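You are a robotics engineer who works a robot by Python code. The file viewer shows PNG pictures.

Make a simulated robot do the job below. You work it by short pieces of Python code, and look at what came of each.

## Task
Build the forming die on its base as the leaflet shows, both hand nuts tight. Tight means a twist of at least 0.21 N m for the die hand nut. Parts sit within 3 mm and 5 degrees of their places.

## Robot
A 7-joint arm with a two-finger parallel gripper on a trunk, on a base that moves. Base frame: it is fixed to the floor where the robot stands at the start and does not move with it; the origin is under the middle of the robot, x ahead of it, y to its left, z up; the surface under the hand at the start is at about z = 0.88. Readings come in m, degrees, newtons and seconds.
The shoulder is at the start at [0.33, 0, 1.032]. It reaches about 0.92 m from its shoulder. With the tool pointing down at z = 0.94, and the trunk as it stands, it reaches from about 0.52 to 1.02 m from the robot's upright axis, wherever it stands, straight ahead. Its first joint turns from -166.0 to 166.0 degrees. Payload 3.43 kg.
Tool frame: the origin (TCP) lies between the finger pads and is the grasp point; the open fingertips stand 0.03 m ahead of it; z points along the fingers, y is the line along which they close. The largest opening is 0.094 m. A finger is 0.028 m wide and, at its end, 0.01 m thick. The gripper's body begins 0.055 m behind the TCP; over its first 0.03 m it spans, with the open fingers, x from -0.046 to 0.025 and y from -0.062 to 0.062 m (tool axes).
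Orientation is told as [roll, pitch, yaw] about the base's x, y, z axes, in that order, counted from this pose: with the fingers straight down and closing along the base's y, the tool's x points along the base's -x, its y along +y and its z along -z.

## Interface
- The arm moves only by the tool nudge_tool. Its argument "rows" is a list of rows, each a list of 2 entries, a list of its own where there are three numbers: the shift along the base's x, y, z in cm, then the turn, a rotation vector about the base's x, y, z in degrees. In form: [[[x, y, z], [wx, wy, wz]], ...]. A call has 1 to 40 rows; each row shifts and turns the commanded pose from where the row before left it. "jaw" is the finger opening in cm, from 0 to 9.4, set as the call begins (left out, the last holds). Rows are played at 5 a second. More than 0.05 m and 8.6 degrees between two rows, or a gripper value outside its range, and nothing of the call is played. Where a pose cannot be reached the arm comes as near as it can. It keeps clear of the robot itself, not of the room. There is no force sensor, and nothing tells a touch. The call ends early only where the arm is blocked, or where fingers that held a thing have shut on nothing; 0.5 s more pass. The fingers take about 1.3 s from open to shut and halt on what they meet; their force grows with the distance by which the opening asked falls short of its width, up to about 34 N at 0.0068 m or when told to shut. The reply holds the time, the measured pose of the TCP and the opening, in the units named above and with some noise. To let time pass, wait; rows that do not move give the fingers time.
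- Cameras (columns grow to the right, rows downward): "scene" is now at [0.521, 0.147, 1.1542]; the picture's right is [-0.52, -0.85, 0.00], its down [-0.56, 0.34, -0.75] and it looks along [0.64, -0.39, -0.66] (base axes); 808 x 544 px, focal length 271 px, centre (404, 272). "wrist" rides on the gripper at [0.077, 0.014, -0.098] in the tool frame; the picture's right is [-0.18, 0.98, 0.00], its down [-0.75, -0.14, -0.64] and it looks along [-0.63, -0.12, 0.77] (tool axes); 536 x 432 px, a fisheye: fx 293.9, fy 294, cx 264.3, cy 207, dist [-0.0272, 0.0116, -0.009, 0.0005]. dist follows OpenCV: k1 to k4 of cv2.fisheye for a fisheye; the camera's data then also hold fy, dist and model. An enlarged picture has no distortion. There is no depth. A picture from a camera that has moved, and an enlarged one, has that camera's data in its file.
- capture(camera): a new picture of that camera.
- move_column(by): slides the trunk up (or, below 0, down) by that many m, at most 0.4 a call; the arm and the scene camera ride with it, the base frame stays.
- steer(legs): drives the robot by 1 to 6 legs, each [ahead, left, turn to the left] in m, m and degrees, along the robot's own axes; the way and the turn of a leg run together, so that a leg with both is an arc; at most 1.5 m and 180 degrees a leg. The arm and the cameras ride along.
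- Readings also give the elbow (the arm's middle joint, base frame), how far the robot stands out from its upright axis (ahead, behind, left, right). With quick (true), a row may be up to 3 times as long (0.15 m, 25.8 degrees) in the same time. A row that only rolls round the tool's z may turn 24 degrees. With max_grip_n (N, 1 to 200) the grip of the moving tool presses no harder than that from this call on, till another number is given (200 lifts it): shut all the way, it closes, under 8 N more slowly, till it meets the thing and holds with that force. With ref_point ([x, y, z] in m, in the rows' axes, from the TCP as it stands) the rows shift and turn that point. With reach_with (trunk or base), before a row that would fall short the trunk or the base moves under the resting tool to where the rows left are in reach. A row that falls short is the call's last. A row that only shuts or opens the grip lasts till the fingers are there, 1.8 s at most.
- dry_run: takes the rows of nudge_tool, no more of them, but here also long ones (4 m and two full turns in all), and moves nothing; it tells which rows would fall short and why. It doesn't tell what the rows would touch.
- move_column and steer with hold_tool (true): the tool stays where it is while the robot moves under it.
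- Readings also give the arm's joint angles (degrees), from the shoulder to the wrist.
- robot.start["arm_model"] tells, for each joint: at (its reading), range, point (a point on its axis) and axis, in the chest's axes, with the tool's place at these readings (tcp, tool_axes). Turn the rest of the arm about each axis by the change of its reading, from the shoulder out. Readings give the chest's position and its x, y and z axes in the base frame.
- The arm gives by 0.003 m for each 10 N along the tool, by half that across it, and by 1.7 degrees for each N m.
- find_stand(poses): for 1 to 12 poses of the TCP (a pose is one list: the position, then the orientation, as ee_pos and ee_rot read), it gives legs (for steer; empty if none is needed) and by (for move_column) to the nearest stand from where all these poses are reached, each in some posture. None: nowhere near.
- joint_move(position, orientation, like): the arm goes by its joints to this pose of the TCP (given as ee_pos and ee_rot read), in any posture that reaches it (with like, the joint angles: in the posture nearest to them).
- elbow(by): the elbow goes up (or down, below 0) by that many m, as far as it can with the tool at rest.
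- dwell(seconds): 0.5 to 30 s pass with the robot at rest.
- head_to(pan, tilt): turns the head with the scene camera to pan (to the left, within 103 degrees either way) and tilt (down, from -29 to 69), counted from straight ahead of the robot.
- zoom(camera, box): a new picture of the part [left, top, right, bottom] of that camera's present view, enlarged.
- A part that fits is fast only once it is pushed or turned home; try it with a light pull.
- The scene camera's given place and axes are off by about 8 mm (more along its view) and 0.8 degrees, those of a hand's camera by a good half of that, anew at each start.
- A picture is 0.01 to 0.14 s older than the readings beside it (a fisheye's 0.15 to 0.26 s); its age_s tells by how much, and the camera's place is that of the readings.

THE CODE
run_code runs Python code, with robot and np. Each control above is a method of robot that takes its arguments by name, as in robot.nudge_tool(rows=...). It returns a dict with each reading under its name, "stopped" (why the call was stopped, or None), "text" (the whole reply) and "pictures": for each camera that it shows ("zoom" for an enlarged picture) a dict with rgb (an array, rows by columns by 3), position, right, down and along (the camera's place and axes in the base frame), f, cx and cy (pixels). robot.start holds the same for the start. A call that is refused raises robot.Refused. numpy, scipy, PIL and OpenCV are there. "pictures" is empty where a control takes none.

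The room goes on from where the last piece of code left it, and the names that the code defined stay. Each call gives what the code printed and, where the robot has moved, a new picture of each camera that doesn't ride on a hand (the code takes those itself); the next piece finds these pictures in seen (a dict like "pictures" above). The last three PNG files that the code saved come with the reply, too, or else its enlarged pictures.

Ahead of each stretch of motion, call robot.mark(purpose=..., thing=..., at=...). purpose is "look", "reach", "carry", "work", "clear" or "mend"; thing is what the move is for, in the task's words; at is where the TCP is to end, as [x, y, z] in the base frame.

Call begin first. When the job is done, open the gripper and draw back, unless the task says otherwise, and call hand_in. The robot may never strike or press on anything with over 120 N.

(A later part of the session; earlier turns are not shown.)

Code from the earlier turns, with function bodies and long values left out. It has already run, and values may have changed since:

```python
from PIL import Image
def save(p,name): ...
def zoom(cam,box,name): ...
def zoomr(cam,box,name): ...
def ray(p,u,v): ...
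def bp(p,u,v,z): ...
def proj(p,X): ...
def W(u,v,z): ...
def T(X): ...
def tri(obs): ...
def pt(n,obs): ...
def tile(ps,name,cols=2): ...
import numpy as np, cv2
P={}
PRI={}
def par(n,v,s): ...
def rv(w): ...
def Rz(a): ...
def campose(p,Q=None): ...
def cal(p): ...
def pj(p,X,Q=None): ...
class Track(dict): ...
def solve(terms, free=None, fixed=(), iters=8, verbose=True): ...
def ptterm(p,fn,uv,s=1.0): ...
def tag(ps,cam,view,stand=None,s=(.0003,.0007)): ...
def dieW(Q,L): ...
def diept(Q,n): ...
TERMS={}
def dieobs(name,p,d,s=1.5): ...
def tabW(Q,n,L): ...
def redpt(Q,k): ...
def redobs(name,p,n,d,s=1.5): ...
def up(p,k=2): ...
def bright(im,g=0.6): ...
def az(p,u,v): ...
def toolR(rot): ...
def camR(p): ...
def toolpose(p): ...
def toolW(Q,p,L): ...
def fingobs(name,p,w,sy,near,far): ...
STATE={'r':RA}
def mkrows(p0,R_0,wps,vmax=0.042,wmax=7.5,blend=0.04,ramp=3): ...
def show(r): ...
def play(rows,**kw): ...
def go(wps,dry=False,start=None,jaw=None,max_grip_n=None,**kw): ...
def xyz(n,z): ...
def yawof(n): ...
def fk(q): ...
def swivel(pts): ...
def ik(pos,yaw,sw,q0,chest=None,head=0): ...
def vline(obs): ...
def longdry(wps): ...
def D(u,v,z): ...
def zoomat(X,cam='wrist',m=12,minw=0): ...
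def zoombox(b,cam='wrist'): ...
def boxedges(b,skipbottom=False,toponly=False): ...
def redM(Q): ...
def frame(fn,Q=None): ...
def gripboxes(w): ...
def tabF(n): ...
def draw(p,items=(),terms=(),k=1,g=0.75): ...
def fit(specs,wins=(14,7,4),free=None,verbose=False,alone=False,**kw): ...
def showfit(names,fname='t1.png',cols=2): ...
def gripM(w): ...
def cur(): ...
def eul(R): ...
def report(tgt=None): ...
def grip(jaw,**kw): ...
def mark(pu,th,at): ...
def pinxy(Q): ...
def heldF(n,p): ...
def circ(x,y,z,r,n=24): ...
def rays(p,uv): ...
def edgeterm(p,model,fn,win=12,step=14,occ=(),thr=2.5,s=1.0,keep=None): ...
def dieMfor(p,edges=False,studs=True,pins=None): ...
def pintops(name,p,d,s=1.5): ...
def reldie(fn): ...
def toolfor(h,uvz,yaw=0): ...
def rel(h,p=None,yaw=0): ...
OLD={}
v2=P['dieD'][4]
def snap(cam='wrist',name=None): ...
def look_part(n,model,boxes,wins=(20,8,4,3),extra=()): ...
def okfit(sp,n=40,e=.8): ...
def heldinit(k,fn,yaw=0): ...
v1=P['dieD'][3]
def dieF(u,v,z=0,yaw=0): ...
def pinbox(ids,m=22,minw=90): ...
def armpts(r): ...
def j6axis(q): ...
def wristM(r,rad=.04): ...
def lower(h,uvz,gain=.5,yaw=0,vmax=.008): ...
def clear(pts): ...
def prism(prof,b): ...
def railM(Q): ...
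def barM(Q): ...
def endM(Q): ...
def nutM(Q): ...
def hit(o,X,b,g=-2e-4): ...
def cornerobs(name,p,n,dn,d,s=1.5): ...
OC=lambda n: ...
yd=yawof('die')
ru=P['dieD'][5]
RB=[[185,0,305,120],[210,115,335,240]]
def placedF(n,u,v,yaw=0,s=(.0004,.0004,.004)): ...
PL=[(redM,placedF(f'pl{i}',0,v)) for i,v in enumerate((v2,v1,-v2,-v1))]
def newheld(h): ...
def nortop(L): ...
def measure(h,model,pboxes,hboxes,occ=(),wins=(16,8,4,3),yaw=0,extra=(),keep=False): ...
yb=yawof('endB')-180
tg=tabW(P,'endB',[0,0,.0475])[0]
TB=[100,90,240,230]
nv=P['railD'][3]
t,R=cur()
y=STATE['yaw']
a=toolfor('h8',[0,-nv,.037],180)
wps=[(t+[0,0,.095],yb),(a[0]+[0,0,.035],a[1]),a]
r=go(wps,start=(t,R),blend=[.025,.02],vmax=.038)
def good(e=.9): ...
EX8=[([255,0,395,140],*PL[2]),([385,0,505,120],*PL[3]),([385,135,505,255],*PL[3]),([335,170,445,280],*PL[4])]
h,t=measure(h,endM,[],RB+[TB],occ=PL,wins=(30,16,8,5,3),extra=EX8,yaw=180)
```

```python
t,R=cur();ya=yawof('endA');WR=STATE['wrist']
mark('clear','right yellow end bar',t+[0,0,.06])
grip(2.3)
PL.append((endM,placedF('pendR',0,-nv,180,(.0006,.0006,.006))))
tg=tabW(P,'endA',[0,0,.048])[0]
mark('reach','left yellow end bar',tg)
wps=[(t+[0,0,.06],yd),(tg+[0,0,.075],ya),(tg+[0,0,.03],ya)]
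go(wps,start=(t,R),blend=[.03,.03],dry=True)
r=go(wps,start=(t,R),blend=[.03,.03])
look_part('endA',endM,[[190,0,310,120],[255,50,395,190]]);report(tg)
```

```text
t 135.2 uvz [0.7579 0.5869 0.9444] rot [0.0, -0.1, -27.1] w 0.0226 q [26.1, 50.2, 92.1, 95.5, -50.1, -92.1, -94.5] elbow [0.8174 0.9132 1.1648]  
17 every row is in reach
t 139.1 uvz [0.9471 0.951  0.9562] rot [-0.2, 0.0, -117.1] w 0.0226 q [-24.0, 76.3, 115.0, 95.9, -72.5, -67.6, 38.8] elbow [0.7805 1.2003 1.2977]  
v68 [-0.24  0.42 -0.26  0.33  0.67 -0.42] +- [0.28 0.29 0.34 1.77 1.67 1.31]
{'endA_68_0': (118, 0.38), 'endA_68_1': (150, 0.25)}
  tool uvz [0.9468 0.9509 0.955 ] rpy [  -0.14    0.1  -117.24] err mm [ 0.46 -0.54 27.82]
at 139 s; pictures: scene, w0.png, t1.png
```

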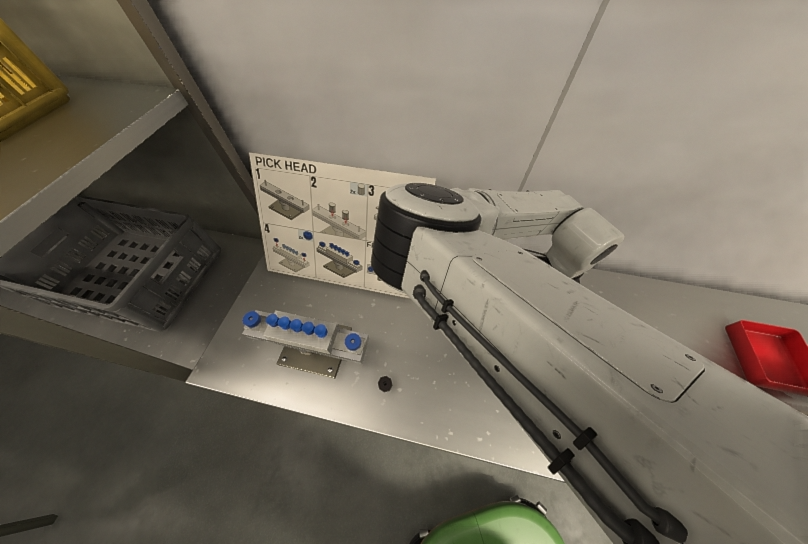

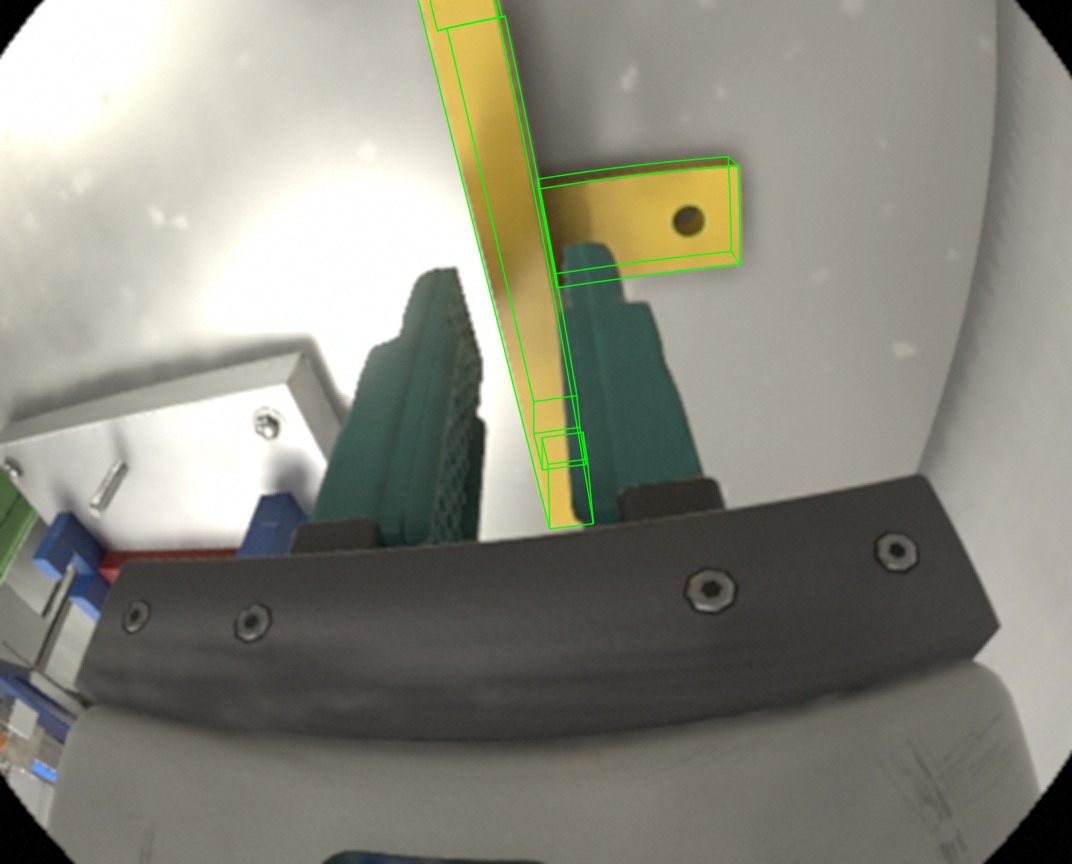

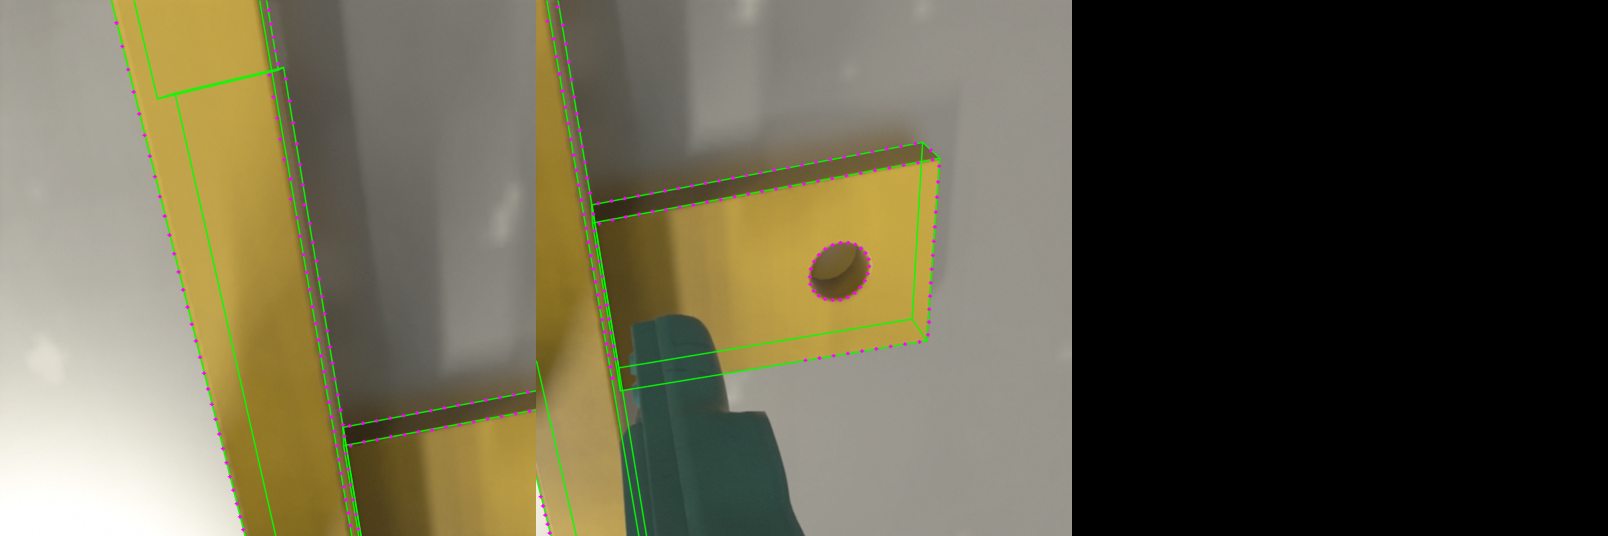

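```python
go([(tg,ya)],vmax=.015,jaw=2.8)
TA=[270,60,410,200]
look_part('endA',endM,[RB[0],TA]);report(tg)
assert okfit(STATE['sp'],30,1.0)
heldinit('h9',tabF('endA'));P['h9'][2]-=.0015
t,R=cur();y=STATE['yaw'];STATE['yaw']=yd;a=toolfor('h9',[0,nv,.037]);STATE['yaw']=y;print(a)
mark('carry','left yellow end bar',a[0]-[0,0,.037])
wps=[(t+[0,0,.095],ya),(a[0]+[0,0,.035],a[1]),a]
go(wps,start=(t,R),blend=[.025,.02],dry=True)
r=grip(0);assert .011<r['grip_width']<.018
r=go(wps,start=(t,R),blend=[.025,.02],vmax=.038);report(a[0])
Image.fromarray(draw(STATE['wrist'],[(endM,heldF('h9',STATE['wrist']))],k=2)).save('w0.png')
STATE['sy']=1
EX9=[([120,10,240,130],*PL[0]),([40,40,160,160],*PL[1]),([90,150,200,260],*PL[1]),([150,0,330,110],*PL[5]),([85,195,185,295],*PL[4])]
h,t=measure('h9',endM,[],RB+[TA],occ=PL,wins=(30,16,8,5,3),extra=EX9)
```

```text
t 140.3 uvz [0.9455 0.9522 0.9285] rot [-0.2, 0.1, -117.2] w 0.0278 q [-23.7, 73.5, 116.4, 92.9, -70.5, -65.9, 40.0] elbow [0.7791 1.1967 1.2811]  
v69 [-1.35 -1.17  0.53 -1.65  0.69 -1.11] +- [0.22 0.25 0.25 1.76 1.63 1.06]
{'endA_69_0': (113, 0.36), 'endA_69_1': (154, 0.39)}
  tool uvz [0.9461 0.9507 0.9297] rpy [  -0.16   -0.09 -117.23] err mm [-0.21 -0.72  2.46]
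[0.0008 0.     0.0505 0.     0.     0.    ] [-0.162   0.0856  0.0374]
(array([1.0633, 0.4077, 0.9847]), array([  0.    ,   0.    , -27.1965]))
18 every row is in reach
t 141.1 uvz [0.9444 0.951  0.9288] rot [0.3, 0.2, -117.1] w 0.0155 q [-23.8, 73.6, 116.4, 93.3, -70.0, -65.8, 39.4] elbow [0.778  1.1991 1.2798]  
t 145.2 uvz [0.7584 0.8524 0.9846] rot [0.2, 0.0, -27.4] w 0.0155 q [-28.3, 59.0, 115.1, 129.5, -50.9, -92.9, -79.9] elbow [0.734  1.1793 1.1974]  
  tool uvz [0.7586 0.8506 0.9839] rpy [  0.15  -0.03 -27.36] err mm [ 0.74  0.61 -0.79]
h9_70 [-0.47  0.01 48.53 -0.34 -5.09  1.07] +- [0.12 0.04 0.22 1.78 5.1  1.11]
v70 [ 0.99 -0.3  -1.23  0.85  2.54 -2.85] +- [0.23 0.19 0.24 1.3  1.36 0.55]
{'h9_70h0': (82, 0.17), 'h9_70h1': (24, 0.1), 'h9_70h2': (111, 0.38), 'h9_70x0': (67, 0.93), 'h9_70x1': (84, 0.86), 'h9_70x2': (83, 0.42), 'h9_70x3': (40, 0.51), 'h9_70x4': (44, 0.49)}
  part in die frame mm [  2.62 131.69  35.21] deg [ 0.15 -0.17 -0.39]
at 145 s; pictures: scene, w0.png, t1.png
```

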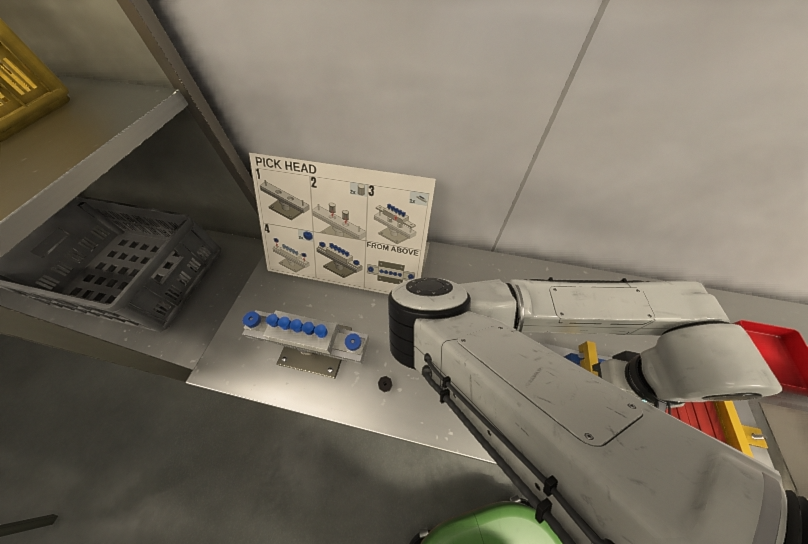

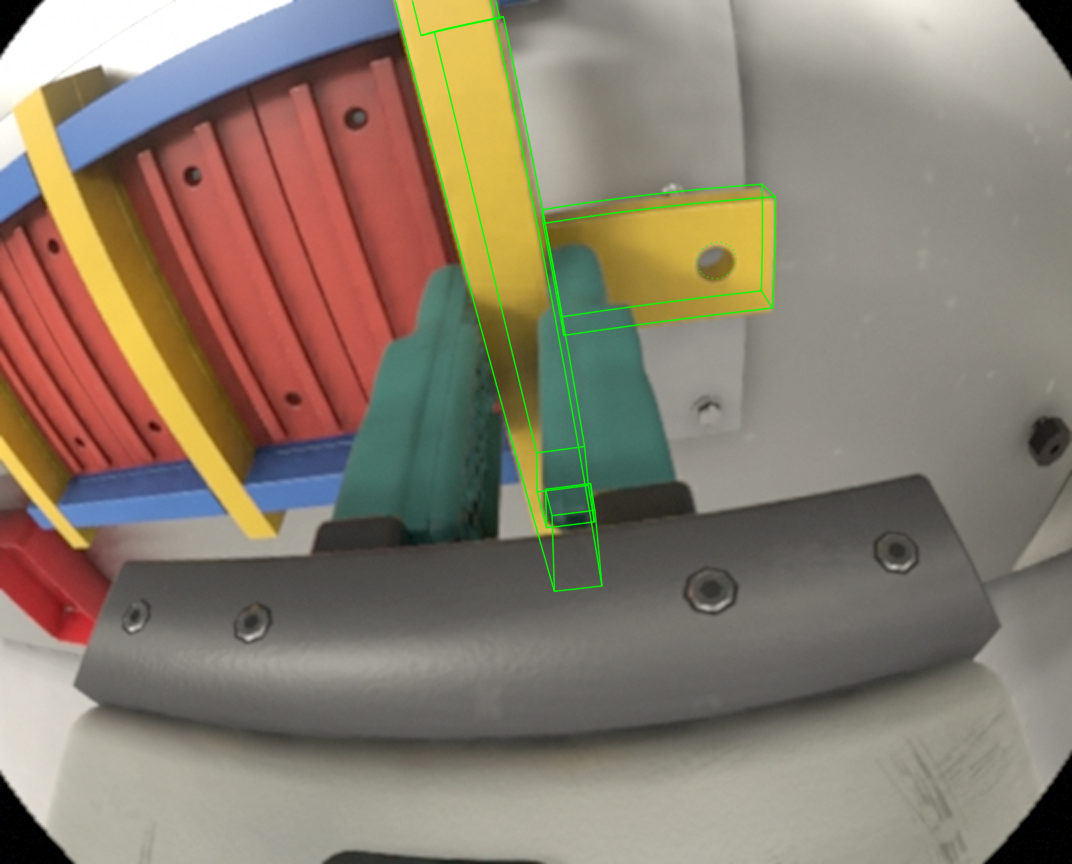

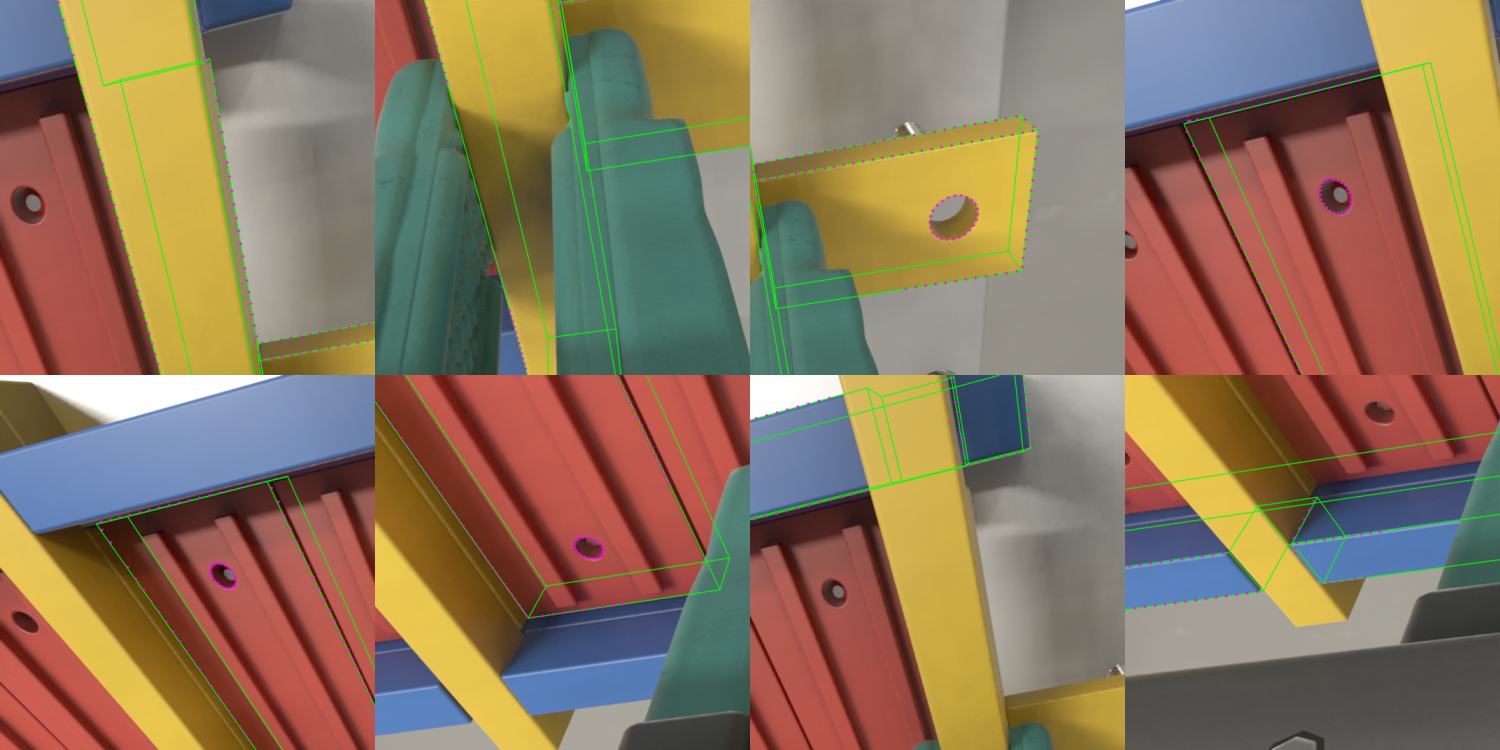

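```python
a1=toolfor(h,[0,nv+.0002,.0345]);a2=toolfor(h,[0,nv+.0002,.0195])
go([a1,a2],vmax=.006,blend=.001)
cur();EX9=[([105,10,235,140],*PL[0]),([20,45,140,165],*PL[1]),([75,165,185,275],*PL[1]),([150,0,330,110],*PL[5]),([70,205,170,305],*PL[4])]
h,t=measure(h,endM,[],RB+[TA],occ=PL,wins=(30,16,8,5,3),extra=EX9)
assert good(1.4) and abs(t[0])<.0009 and abs(t[1]-nv)<.0009 and t[2]<.0225
lower(h,[0,nv+.0002,-.001])
cur();EX9=[([75,15,215,155],*PL[0]),([0,50,120,170],*PL[1]),([55,185,165,295],*PL[1]),([150,0,330,110],*PL[5])]
h,t=measure(h,endM,[],RB+[TA],occ=PL,wins=(30,16,8,5,3),extra=EX9)
Image.fromarray(draw(STATE['wrist'],[(endM,dieF(0,nv))],k=2)).save('w0.png')
```

```text
t 146.6 uvz [0.7555 0.8503 0.9688] rot [0.1, 0.4, -26.9] w 0.0155 q [-29.0, 58.1, 117.0, 127.9, -49.6, -91.3, -79.4] elbow [0.7302 1.1774 1.1906]  
h9_71 [-0.49  0.02 48.51 -0.39 -6.5   0.88] +- [0.12 0.05 0.22 1.78 5.09 1.11]
v71 [-0.39 -0.5   0.42 -1.14  3.45 -2.38] +- [0.2  0.19 0.24 1.45 1.35 0.53]
{'h9_71h0': (82, 0.18), 'h9_71h1': (24, 0.09), 'h9_71h2': (111, 0.4), 'h9_71x0': (63, 0.92), 'h9_71x1': (61, 0.56), 'h9_71x2': (83, 0.38), 'h9_71x3': (48, 0.47), 'h9_71x4': (5, 0.24)}
  part in die frame mm [ -0.7  131.15  21.2 ] deg [-0.07  0.15  0.15]
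t 148.3 uvz [0.7576 0.8507 0.9477] rot [0.0, 0.1, -26.9] w 0.0155 q [-28.8, 57.8, 119.3, 125.6, -47.7, -88.7, -79.0] elbow [0.73   1.1809 1.1874]  
h9_72 [-0.48  0.04 48.33 -0.3  -7.35  0.55] +- [0.13 0.05 0.23 1.85 5.27 1.18]
v72 [ 0.66  0.04 -0.2  -0.42  2.91 -2.39] +- [0.16 0.16 0.21 1.35 1.34 0.75]
{'h9_72h0': (68, 0.15), 'h9_72h1': (24, 0.06), 'h9_72h2': (111, 0.38), 'h9_72x0': (64, 0.95), 'h9_72x1': (68, 0.7), 'h9_72x2': (85, 0.48), 'h9_72x3': (47, 0.78)}
  part in die frame mm [  0.3  131.5    0.64] deg [ 0.18 -0.15  0.17]
at 148 s; pictures: scene, t1.png, w0.png
```

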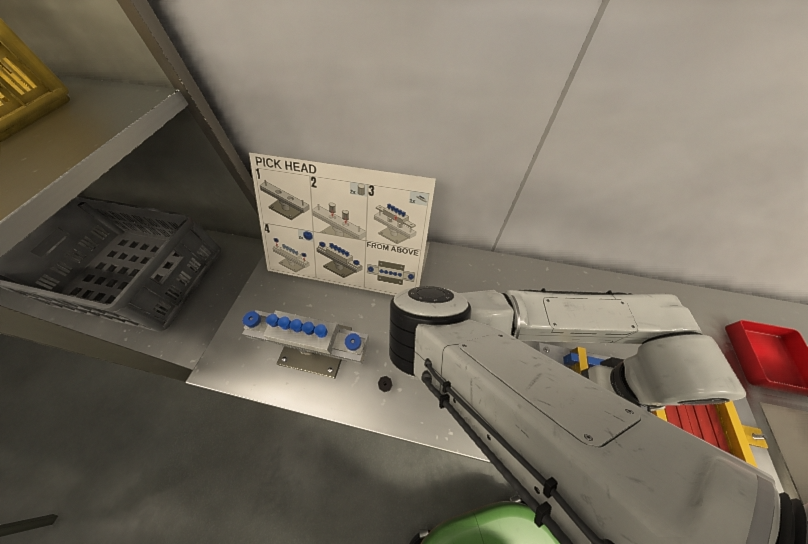

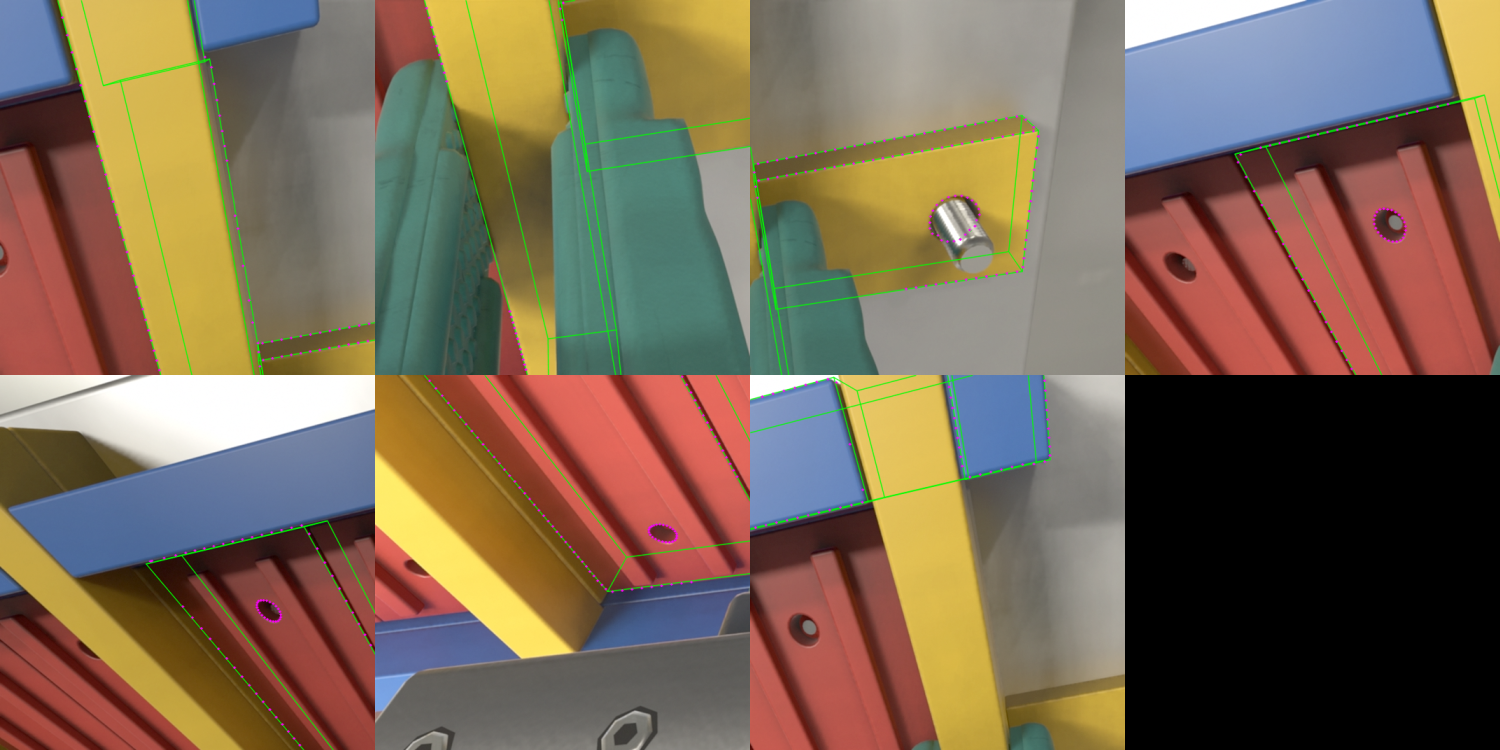

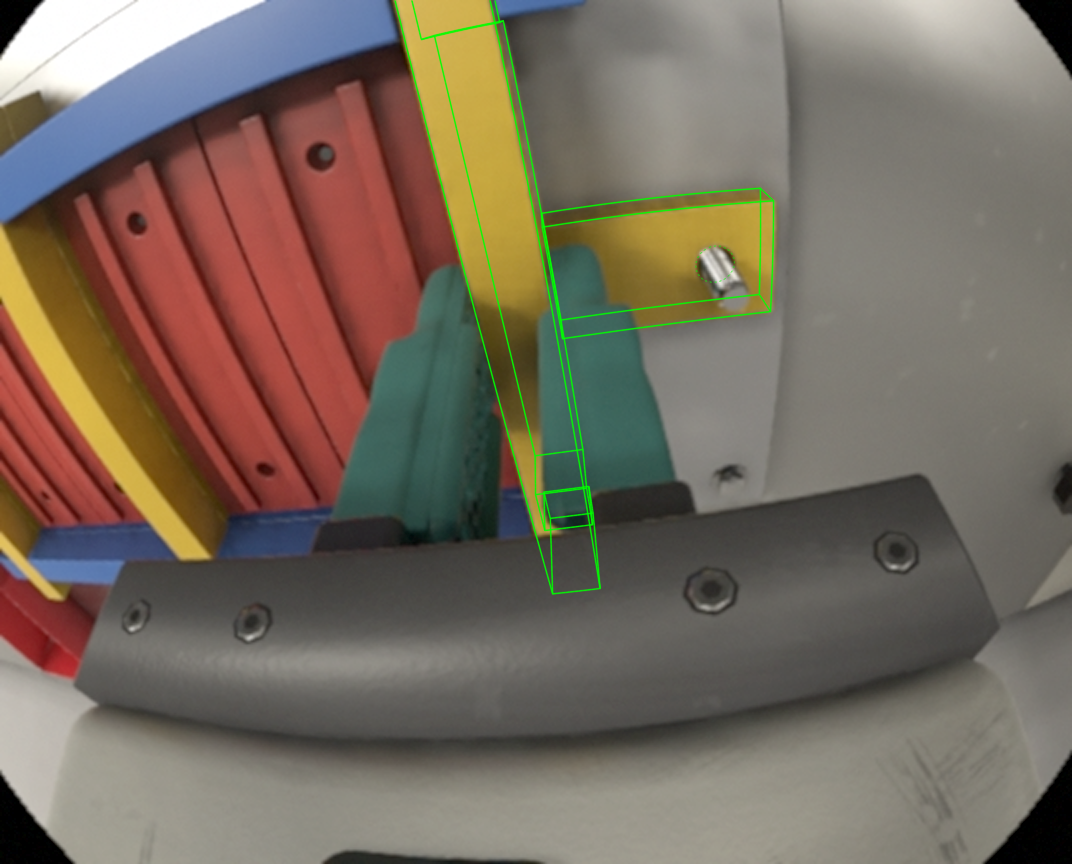

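```python
t,R=cur();yn=yawof('nut2')+90;print(yn-yd)
mark('clear','left yellow end bar',t+[0,0,.06])
grip(2.4)
PL.append((endM,placedF('pendL',0,nv,0,(.0006,.0006,.006))))
tg=tabW(P,'nut2',[0,0,.036])[0];sv=P['dieD'][7]
mark('reach','left die hand nut',tg)
wps=[(t+[0,0,.06],yd),(tg+[0,0,.08],yn),(tg+[0,0,.028],yn)]
longdry(wps+[(tg,yn),(tg+[0,0,.08],yn),(D(0,sv,.08),yd+85),(D(0,sv,.06),yd+85),(D(0,sv,.05),yd-235)])
r=go(wps,start=(t,R),blend=[.03,.025],jaw=4.2)
NB=[205,80,315,190]
look_part('nut2',nutM,[NB]);report(tg)
S=snap('scene');Z17=[zoombox(b,'scene') for b in([525,335,675,465],[640,360,800,510])];tile([draw(p,PL[6:]) for p in Z17],'t2.png')
```

```text
76.81626842331103
t 149.3 uvz [0.7551 0.8502 0.9459] rot [0.1, 0.1, -26.9] w 0.0236 q [-28.9, 57.7, 119.7, 125.3, -47.4, -88.3, -78.9] elbow [0.7282 1.1767 1.1872]  
every row is in reach
t 152.6 uvz [0.9218 1.1478 0.9401] rot [0.2, 0.2, 49.5] w 0.0414 q [-54.5, 59.8, 99.4, 90.4, -59.6, -82.2, -90.1] elbow [0.6117 1.2512 1.2087]  
v74 [ 0.47 -1.18  2.54 -0.29 -1.27 -0.45] +- [0.28 0.28 0.38 1.85 1.84 1.92]
{'nut2_74_0': (103, 0.58)}
  tool uvz [0.9216 1.1472 0.9417] rpy [ 0.1   0.15 49.37] err mm [-0.15  0.65 26.49]
at 153 s; pictures: scene, w0.png, t1.png, t2.png
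```

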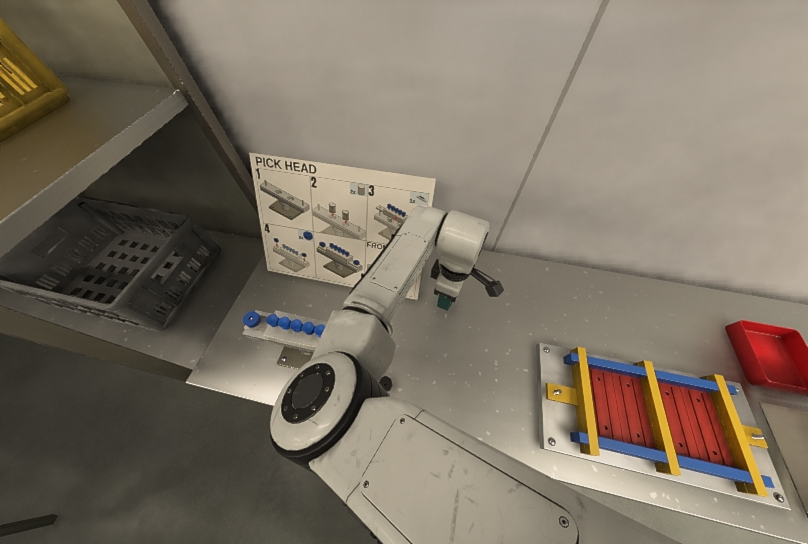

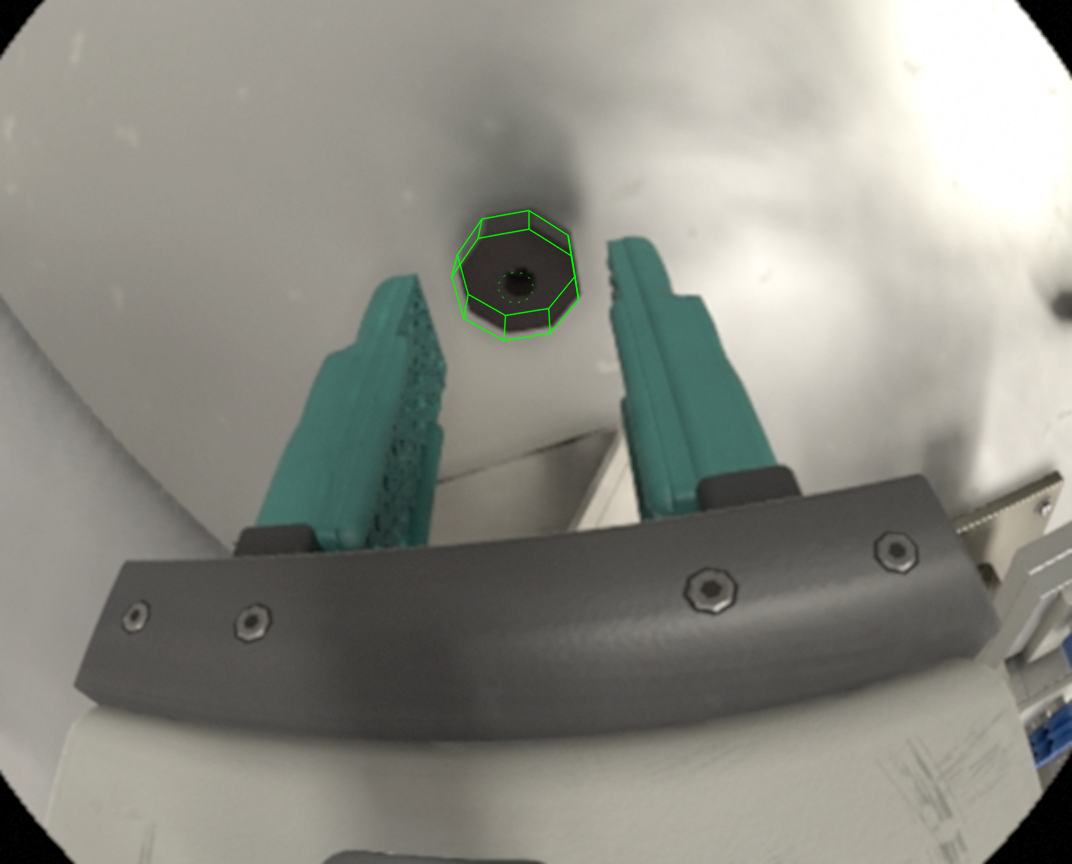

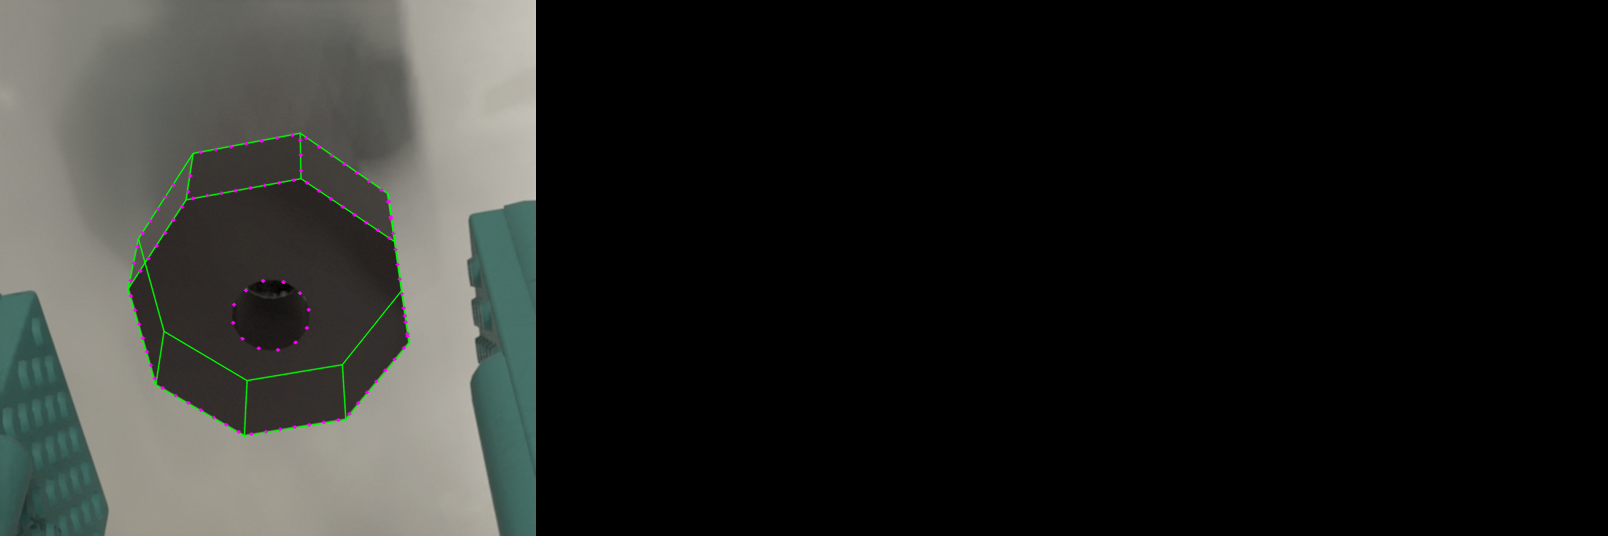

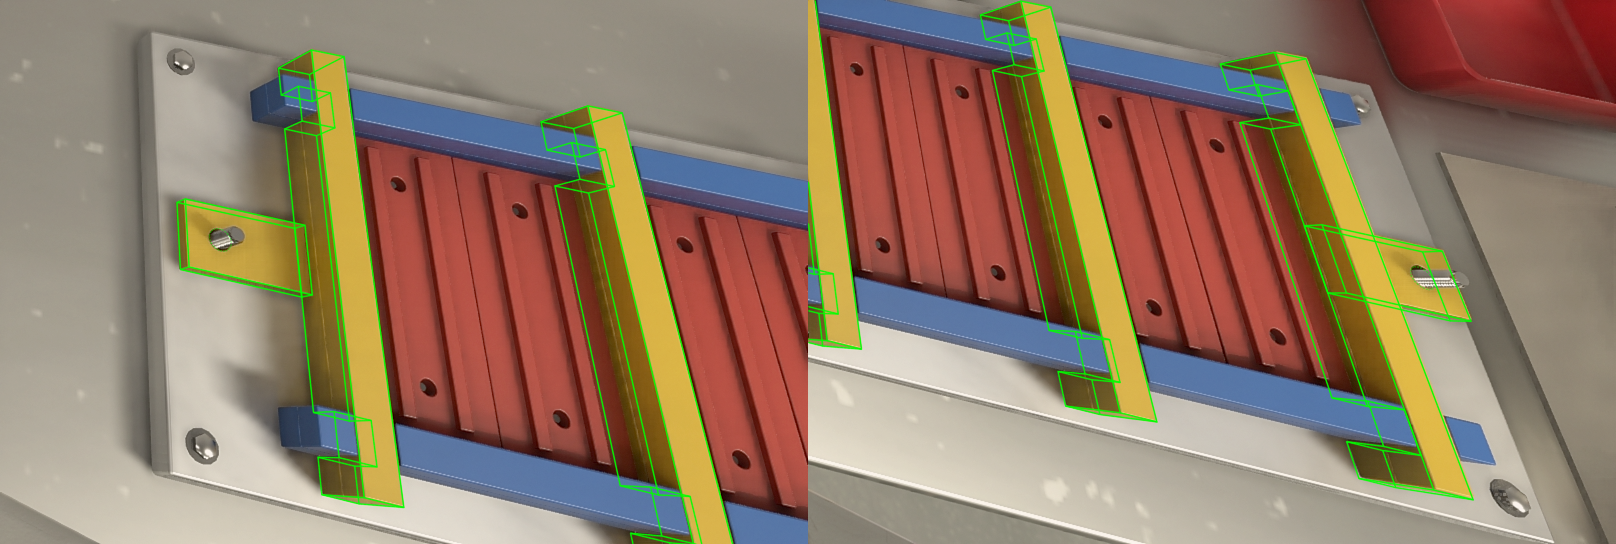

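```python
PLOLD=PL
spec=[(redM,0,v2,0),(redM,0,v1,0),(redM,0,-v2,0),(redM,0,-v1,0),(railM,ru,0,-90),(railM,-ru,0,-90),(barM,0,0,0),(endM,0,-nv,180),(endM,0,nv,0)]
PL=[(m,placedF(f'q{i}',u,v,y,(.0006,.0006,.005))) for i,(m,u,v,y) in enumerate(spec)]
nohole=lambda L:np.hypot(L[:,0],L[:,1]-.049)>.006
sp={f's17_{k}_{i}':(Z17[k],*PL[i],dict(occ=PL[:i]+PL[i+1:],keep=nohole if i>6 else None)) for k,ii in((0,(0,1,3,4,5,6,8)),(1,(0,1,2,3,4,5,6,7))) for i in ii}
fit(sp,wins=(4,3),verbose=[f'q{i}' for i in range(9)]+['nutD','nut2','wrist'])
tg=tabW(P,'nut2',[0,0,.036])[0];yn=yawof('nut2')+90;report(tg)
go([(tg,yn)],vmax=.012)
NB=[205,100,325,220]
look_part('nut2',nutM,[NB]);report(tg)
assert okfit(STATE['sp'],30,1.0)
r=grip(0);assert .026<r['grip_width']<.032
heldinit('n2',tabF('nut2'));P['n2'][:3]=[0,0,.036];PRI['n2'][0][:3]=P['n2'][:3]
z=zoombox(NB);fit({'n2h':(z,nutM,heldF('n2',STATE['wrist']))},wins=(20,10,5,3),free=['n2'],alone=True,verbose=True);showfit(['n2h'],'t2.png',1)
```

```text
nut2 [1344.71  595.98 -705.7 ] +- [0.51 0.51 5.51]
nutD [14.75  7.53 20.58  4.25  8.  ] +- [0.03 0.19 0.16 0.05 2.  ]
q0 [-0.37 -0.32 -0.87] +- [0.27 0.25 2.89]
q1 [-0.56  0.43 -1.17] +- [0.26 0.24 2.89]
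q2 [-0.13  0.39 -0.99] +- [0.32 0.3  3.53]
q3 [-0.09 -0.06 -3.5 ] +- [0.26 0.25 2.91]
q4 [ 0.18 -0.12  1.6 ] +- [0.25 0.34 1.8 ]
q5 [-0.06 -0.11  1.4 ] +- [0.24 0.36 1.6 ]
q6 [0.11 0.12 2.7 ] +- [0.31 0.23 2.26]
q7 [ 0.59 -0.68 -0.17] +- [0.35 0.32 2.93]
q8 [0.22 0.22 1.92] +- [0.33 0.28 2.72]
wrist [ 1.9   2.03 12.44 -4.25  1.56 -3.1 ] +- [0.12 0.28 0.56 0.76 0.74 0.69]
{'s17_0_0': (75, 0.3), 's17_0_1': (98, 0.36), 's17_0_3': (73, 0.21), 's17_0_4': (82, 0.04), 's17_0_5': (82, 0.19), 's17_0_6': (68, 0.07), 's17_0_8': (120, 0.16), 's17_1_0': (72, 0.3), 's17_1_1': (90, 0.36), 's17_1_2': (95, 0.29), 's17_1_3': (73, 0.27), 's17_1_4': (72, 0.09), 's17_1_5': (118, 0.12), 's17_1_6': (70, 0.08), 's17_1_7': (95, 0.3)}
  tool uvz [0.9215 1.1471 0.9415] rpy [ 0.11  0.14 49.34] err mm [-0.12  0.74 26.36]
t 154.0 uvz [0.9205 1.1456 0.9142] rot [-0.3, -0.1, 49.9] w 0.0414 q [-54.3, 57.5, 100.4, 87.9, -57.2, -79.8, -89.3] elbow [0.6138 1.2448 1.196 ]  
v76 [ 1.68 -0.11 -0.69 -0.34 -0.81 -0.47] +- [0.23 0.24 0.27 1.87 1.86 1.89]
{'nut2_76_0': (99, 0.18)}
  tool uvz [0.9218 1.146  0.9138] rpy [-0.21 -0.07 49.86] err mm [ 0.19 -0.33 -1.39]
t 155.2 uvz [0.9212 1.1469 0.915 ] rot [-0.3, -0.1, 49.9] w 0.0283 q [-54.3, 57.5, 100.3, 87.8, -57.3, -79.9, -89.2] elbow [0.6138 1.2448 1.196 ]  
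[-0.0007  0.      0.0353  0.      0.      0.    ] [-0.1625  0.1681 90.3221]
n2 [ 0.14  0.11 33.82 -5.87  2.05 -0.99] +- [0.23 0.18 0.29 9.05 5.85 6.67]
{'n2h': (72, 0.09)}
at 155 s; pictures: scene, w0.png, t1.png, t2.png
```

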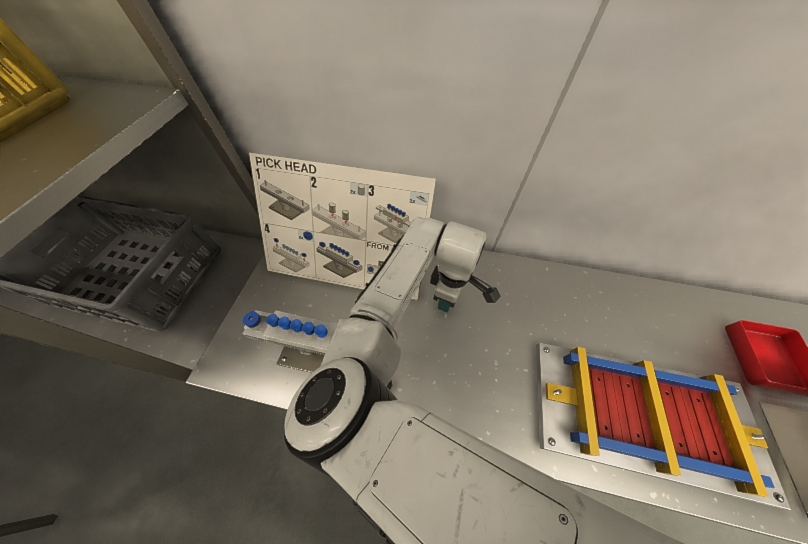

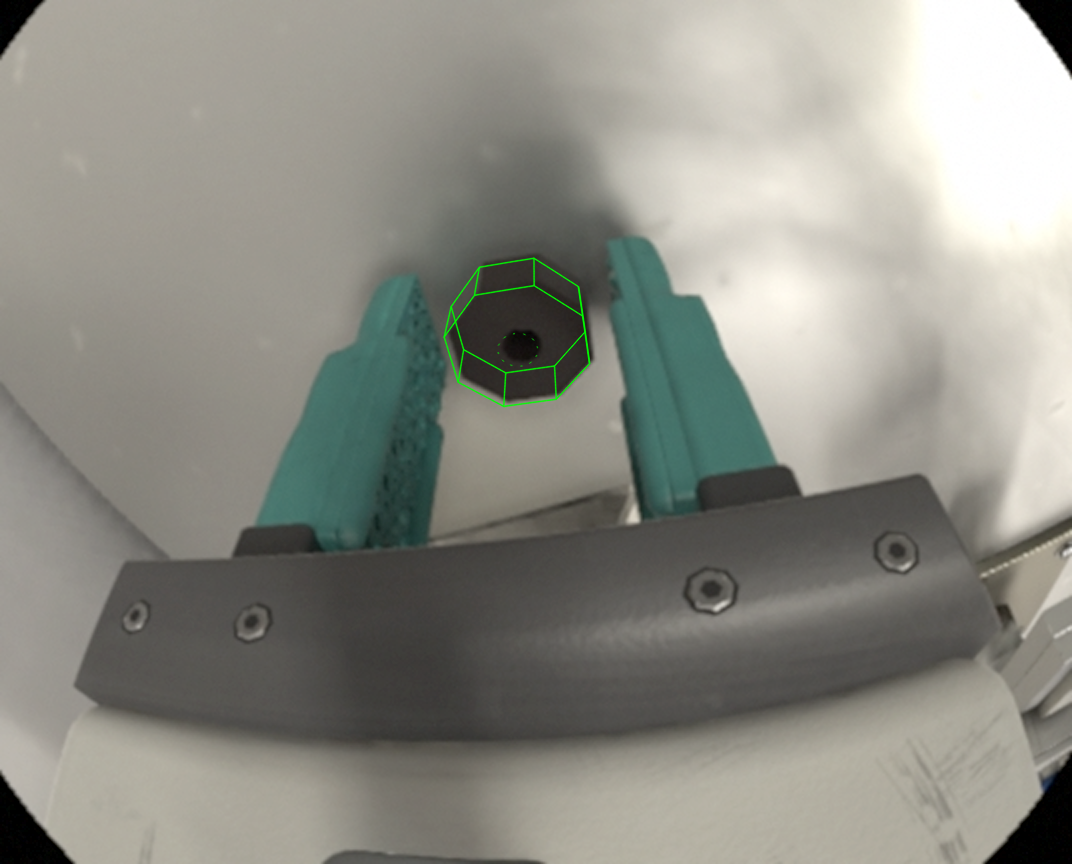

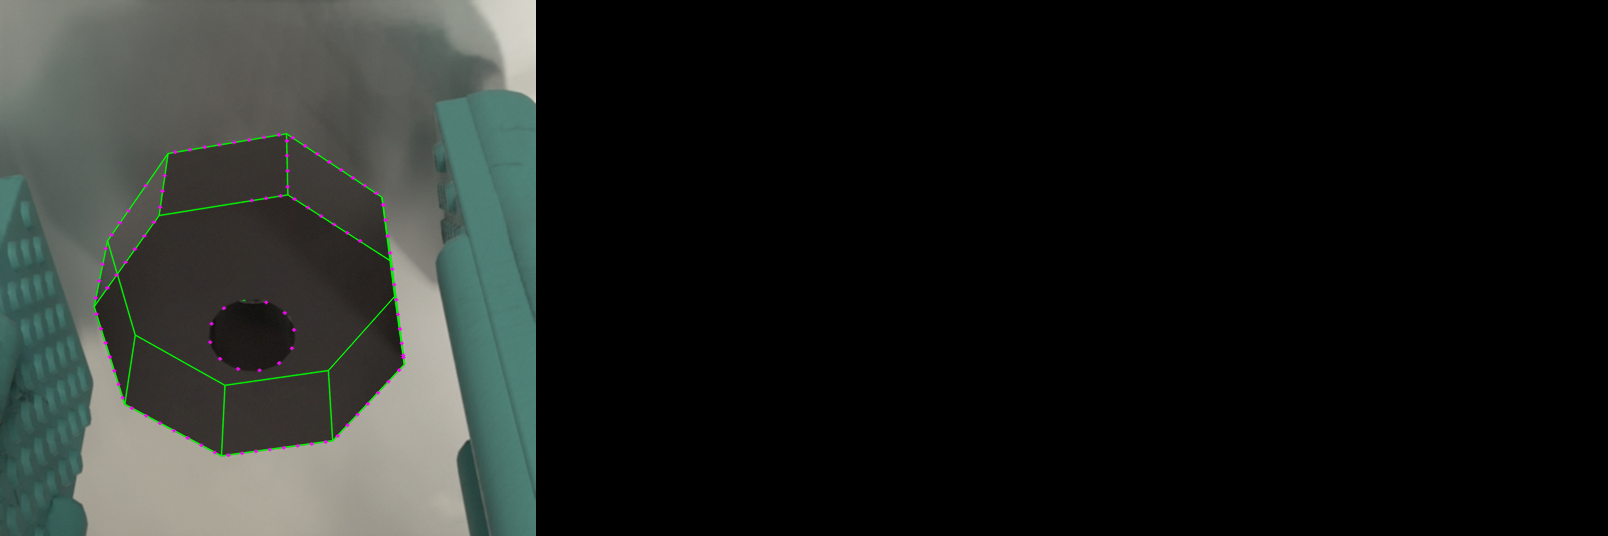

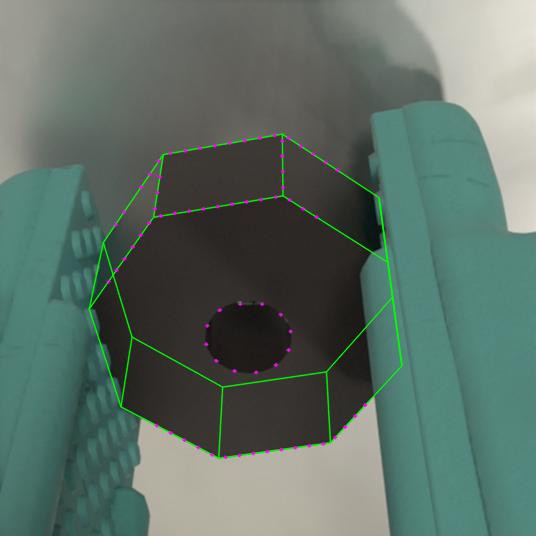

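```python
t,R=cur();Y0=88
def nutpose(h,v,z,yaw): return D(0,v,z)-toolR([0,0,yd+yaw])@P[h][:3],yd+yaw
a=nutpose('n2',sv,.034,Y0)
mark('carry','left die hand nut',a[0]-[0,0,.009])
wps=[(t+[0,0,.075],yn),(a[0]+[0,0,.03],a[1]),a]
go(wps,blend=[.04,.02],dry=True)
r=go(wps,blend=[.04,.02],vmax=.038);report(a[0]);print(r['text'])
Image.fromarray(draw(STATE['wrist'],[(nutM,heldF('n2',STATE['wrist'])),PL[8]],k=2)).save('w0.png')
```

```text
12 every row is in reach
t 158.2 uvz [0.7572 0.8986 0.9667] rot [0.4, -0.1, 60.6] w 0.0283 q [-53.1, 46.5, 117.2, 130.8, -41.3, -101.8, -144.1] elbow [0.6093 1.1918 1.134 ]  
  tool uvz [0.756  0.899  0.9664] rpy [ 0.27 -0.11 60.59] err mm [-1.08 -0.06 -0.14]
t: 158.2
ee_pos: [1.085, 0.4512, 0.9667]
ee_rot: [0.4, -0.1, 60.6]
grip_width: 0.0283
joint angles: [-53.1, 46.5, 117.2, 130.8, -41.3, -101.8, -144.1]
elbow: [1.088, 0.7796, 1.134]
joints allow a turn about the tool's z of: [360.0, -50.0]
trunk travel left (down, up): [-0.596, 0.014]
robot x, y, heading: [0.5755, 0.5958, -0.2]
stands out: [0.617, 0.45, 0.325, 0.324]
chest position: [0.9065, 0.5952, 1.4029]
chest axes: [[1.0, 0.0014, -0.0002], [-0.0014, 1.0, -0.0001], [0.0002, 0.0001, 1.0]]
head pan, tilt: [-15.0, 58.1]
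at 158 s; pictures: scene, w0.png
```

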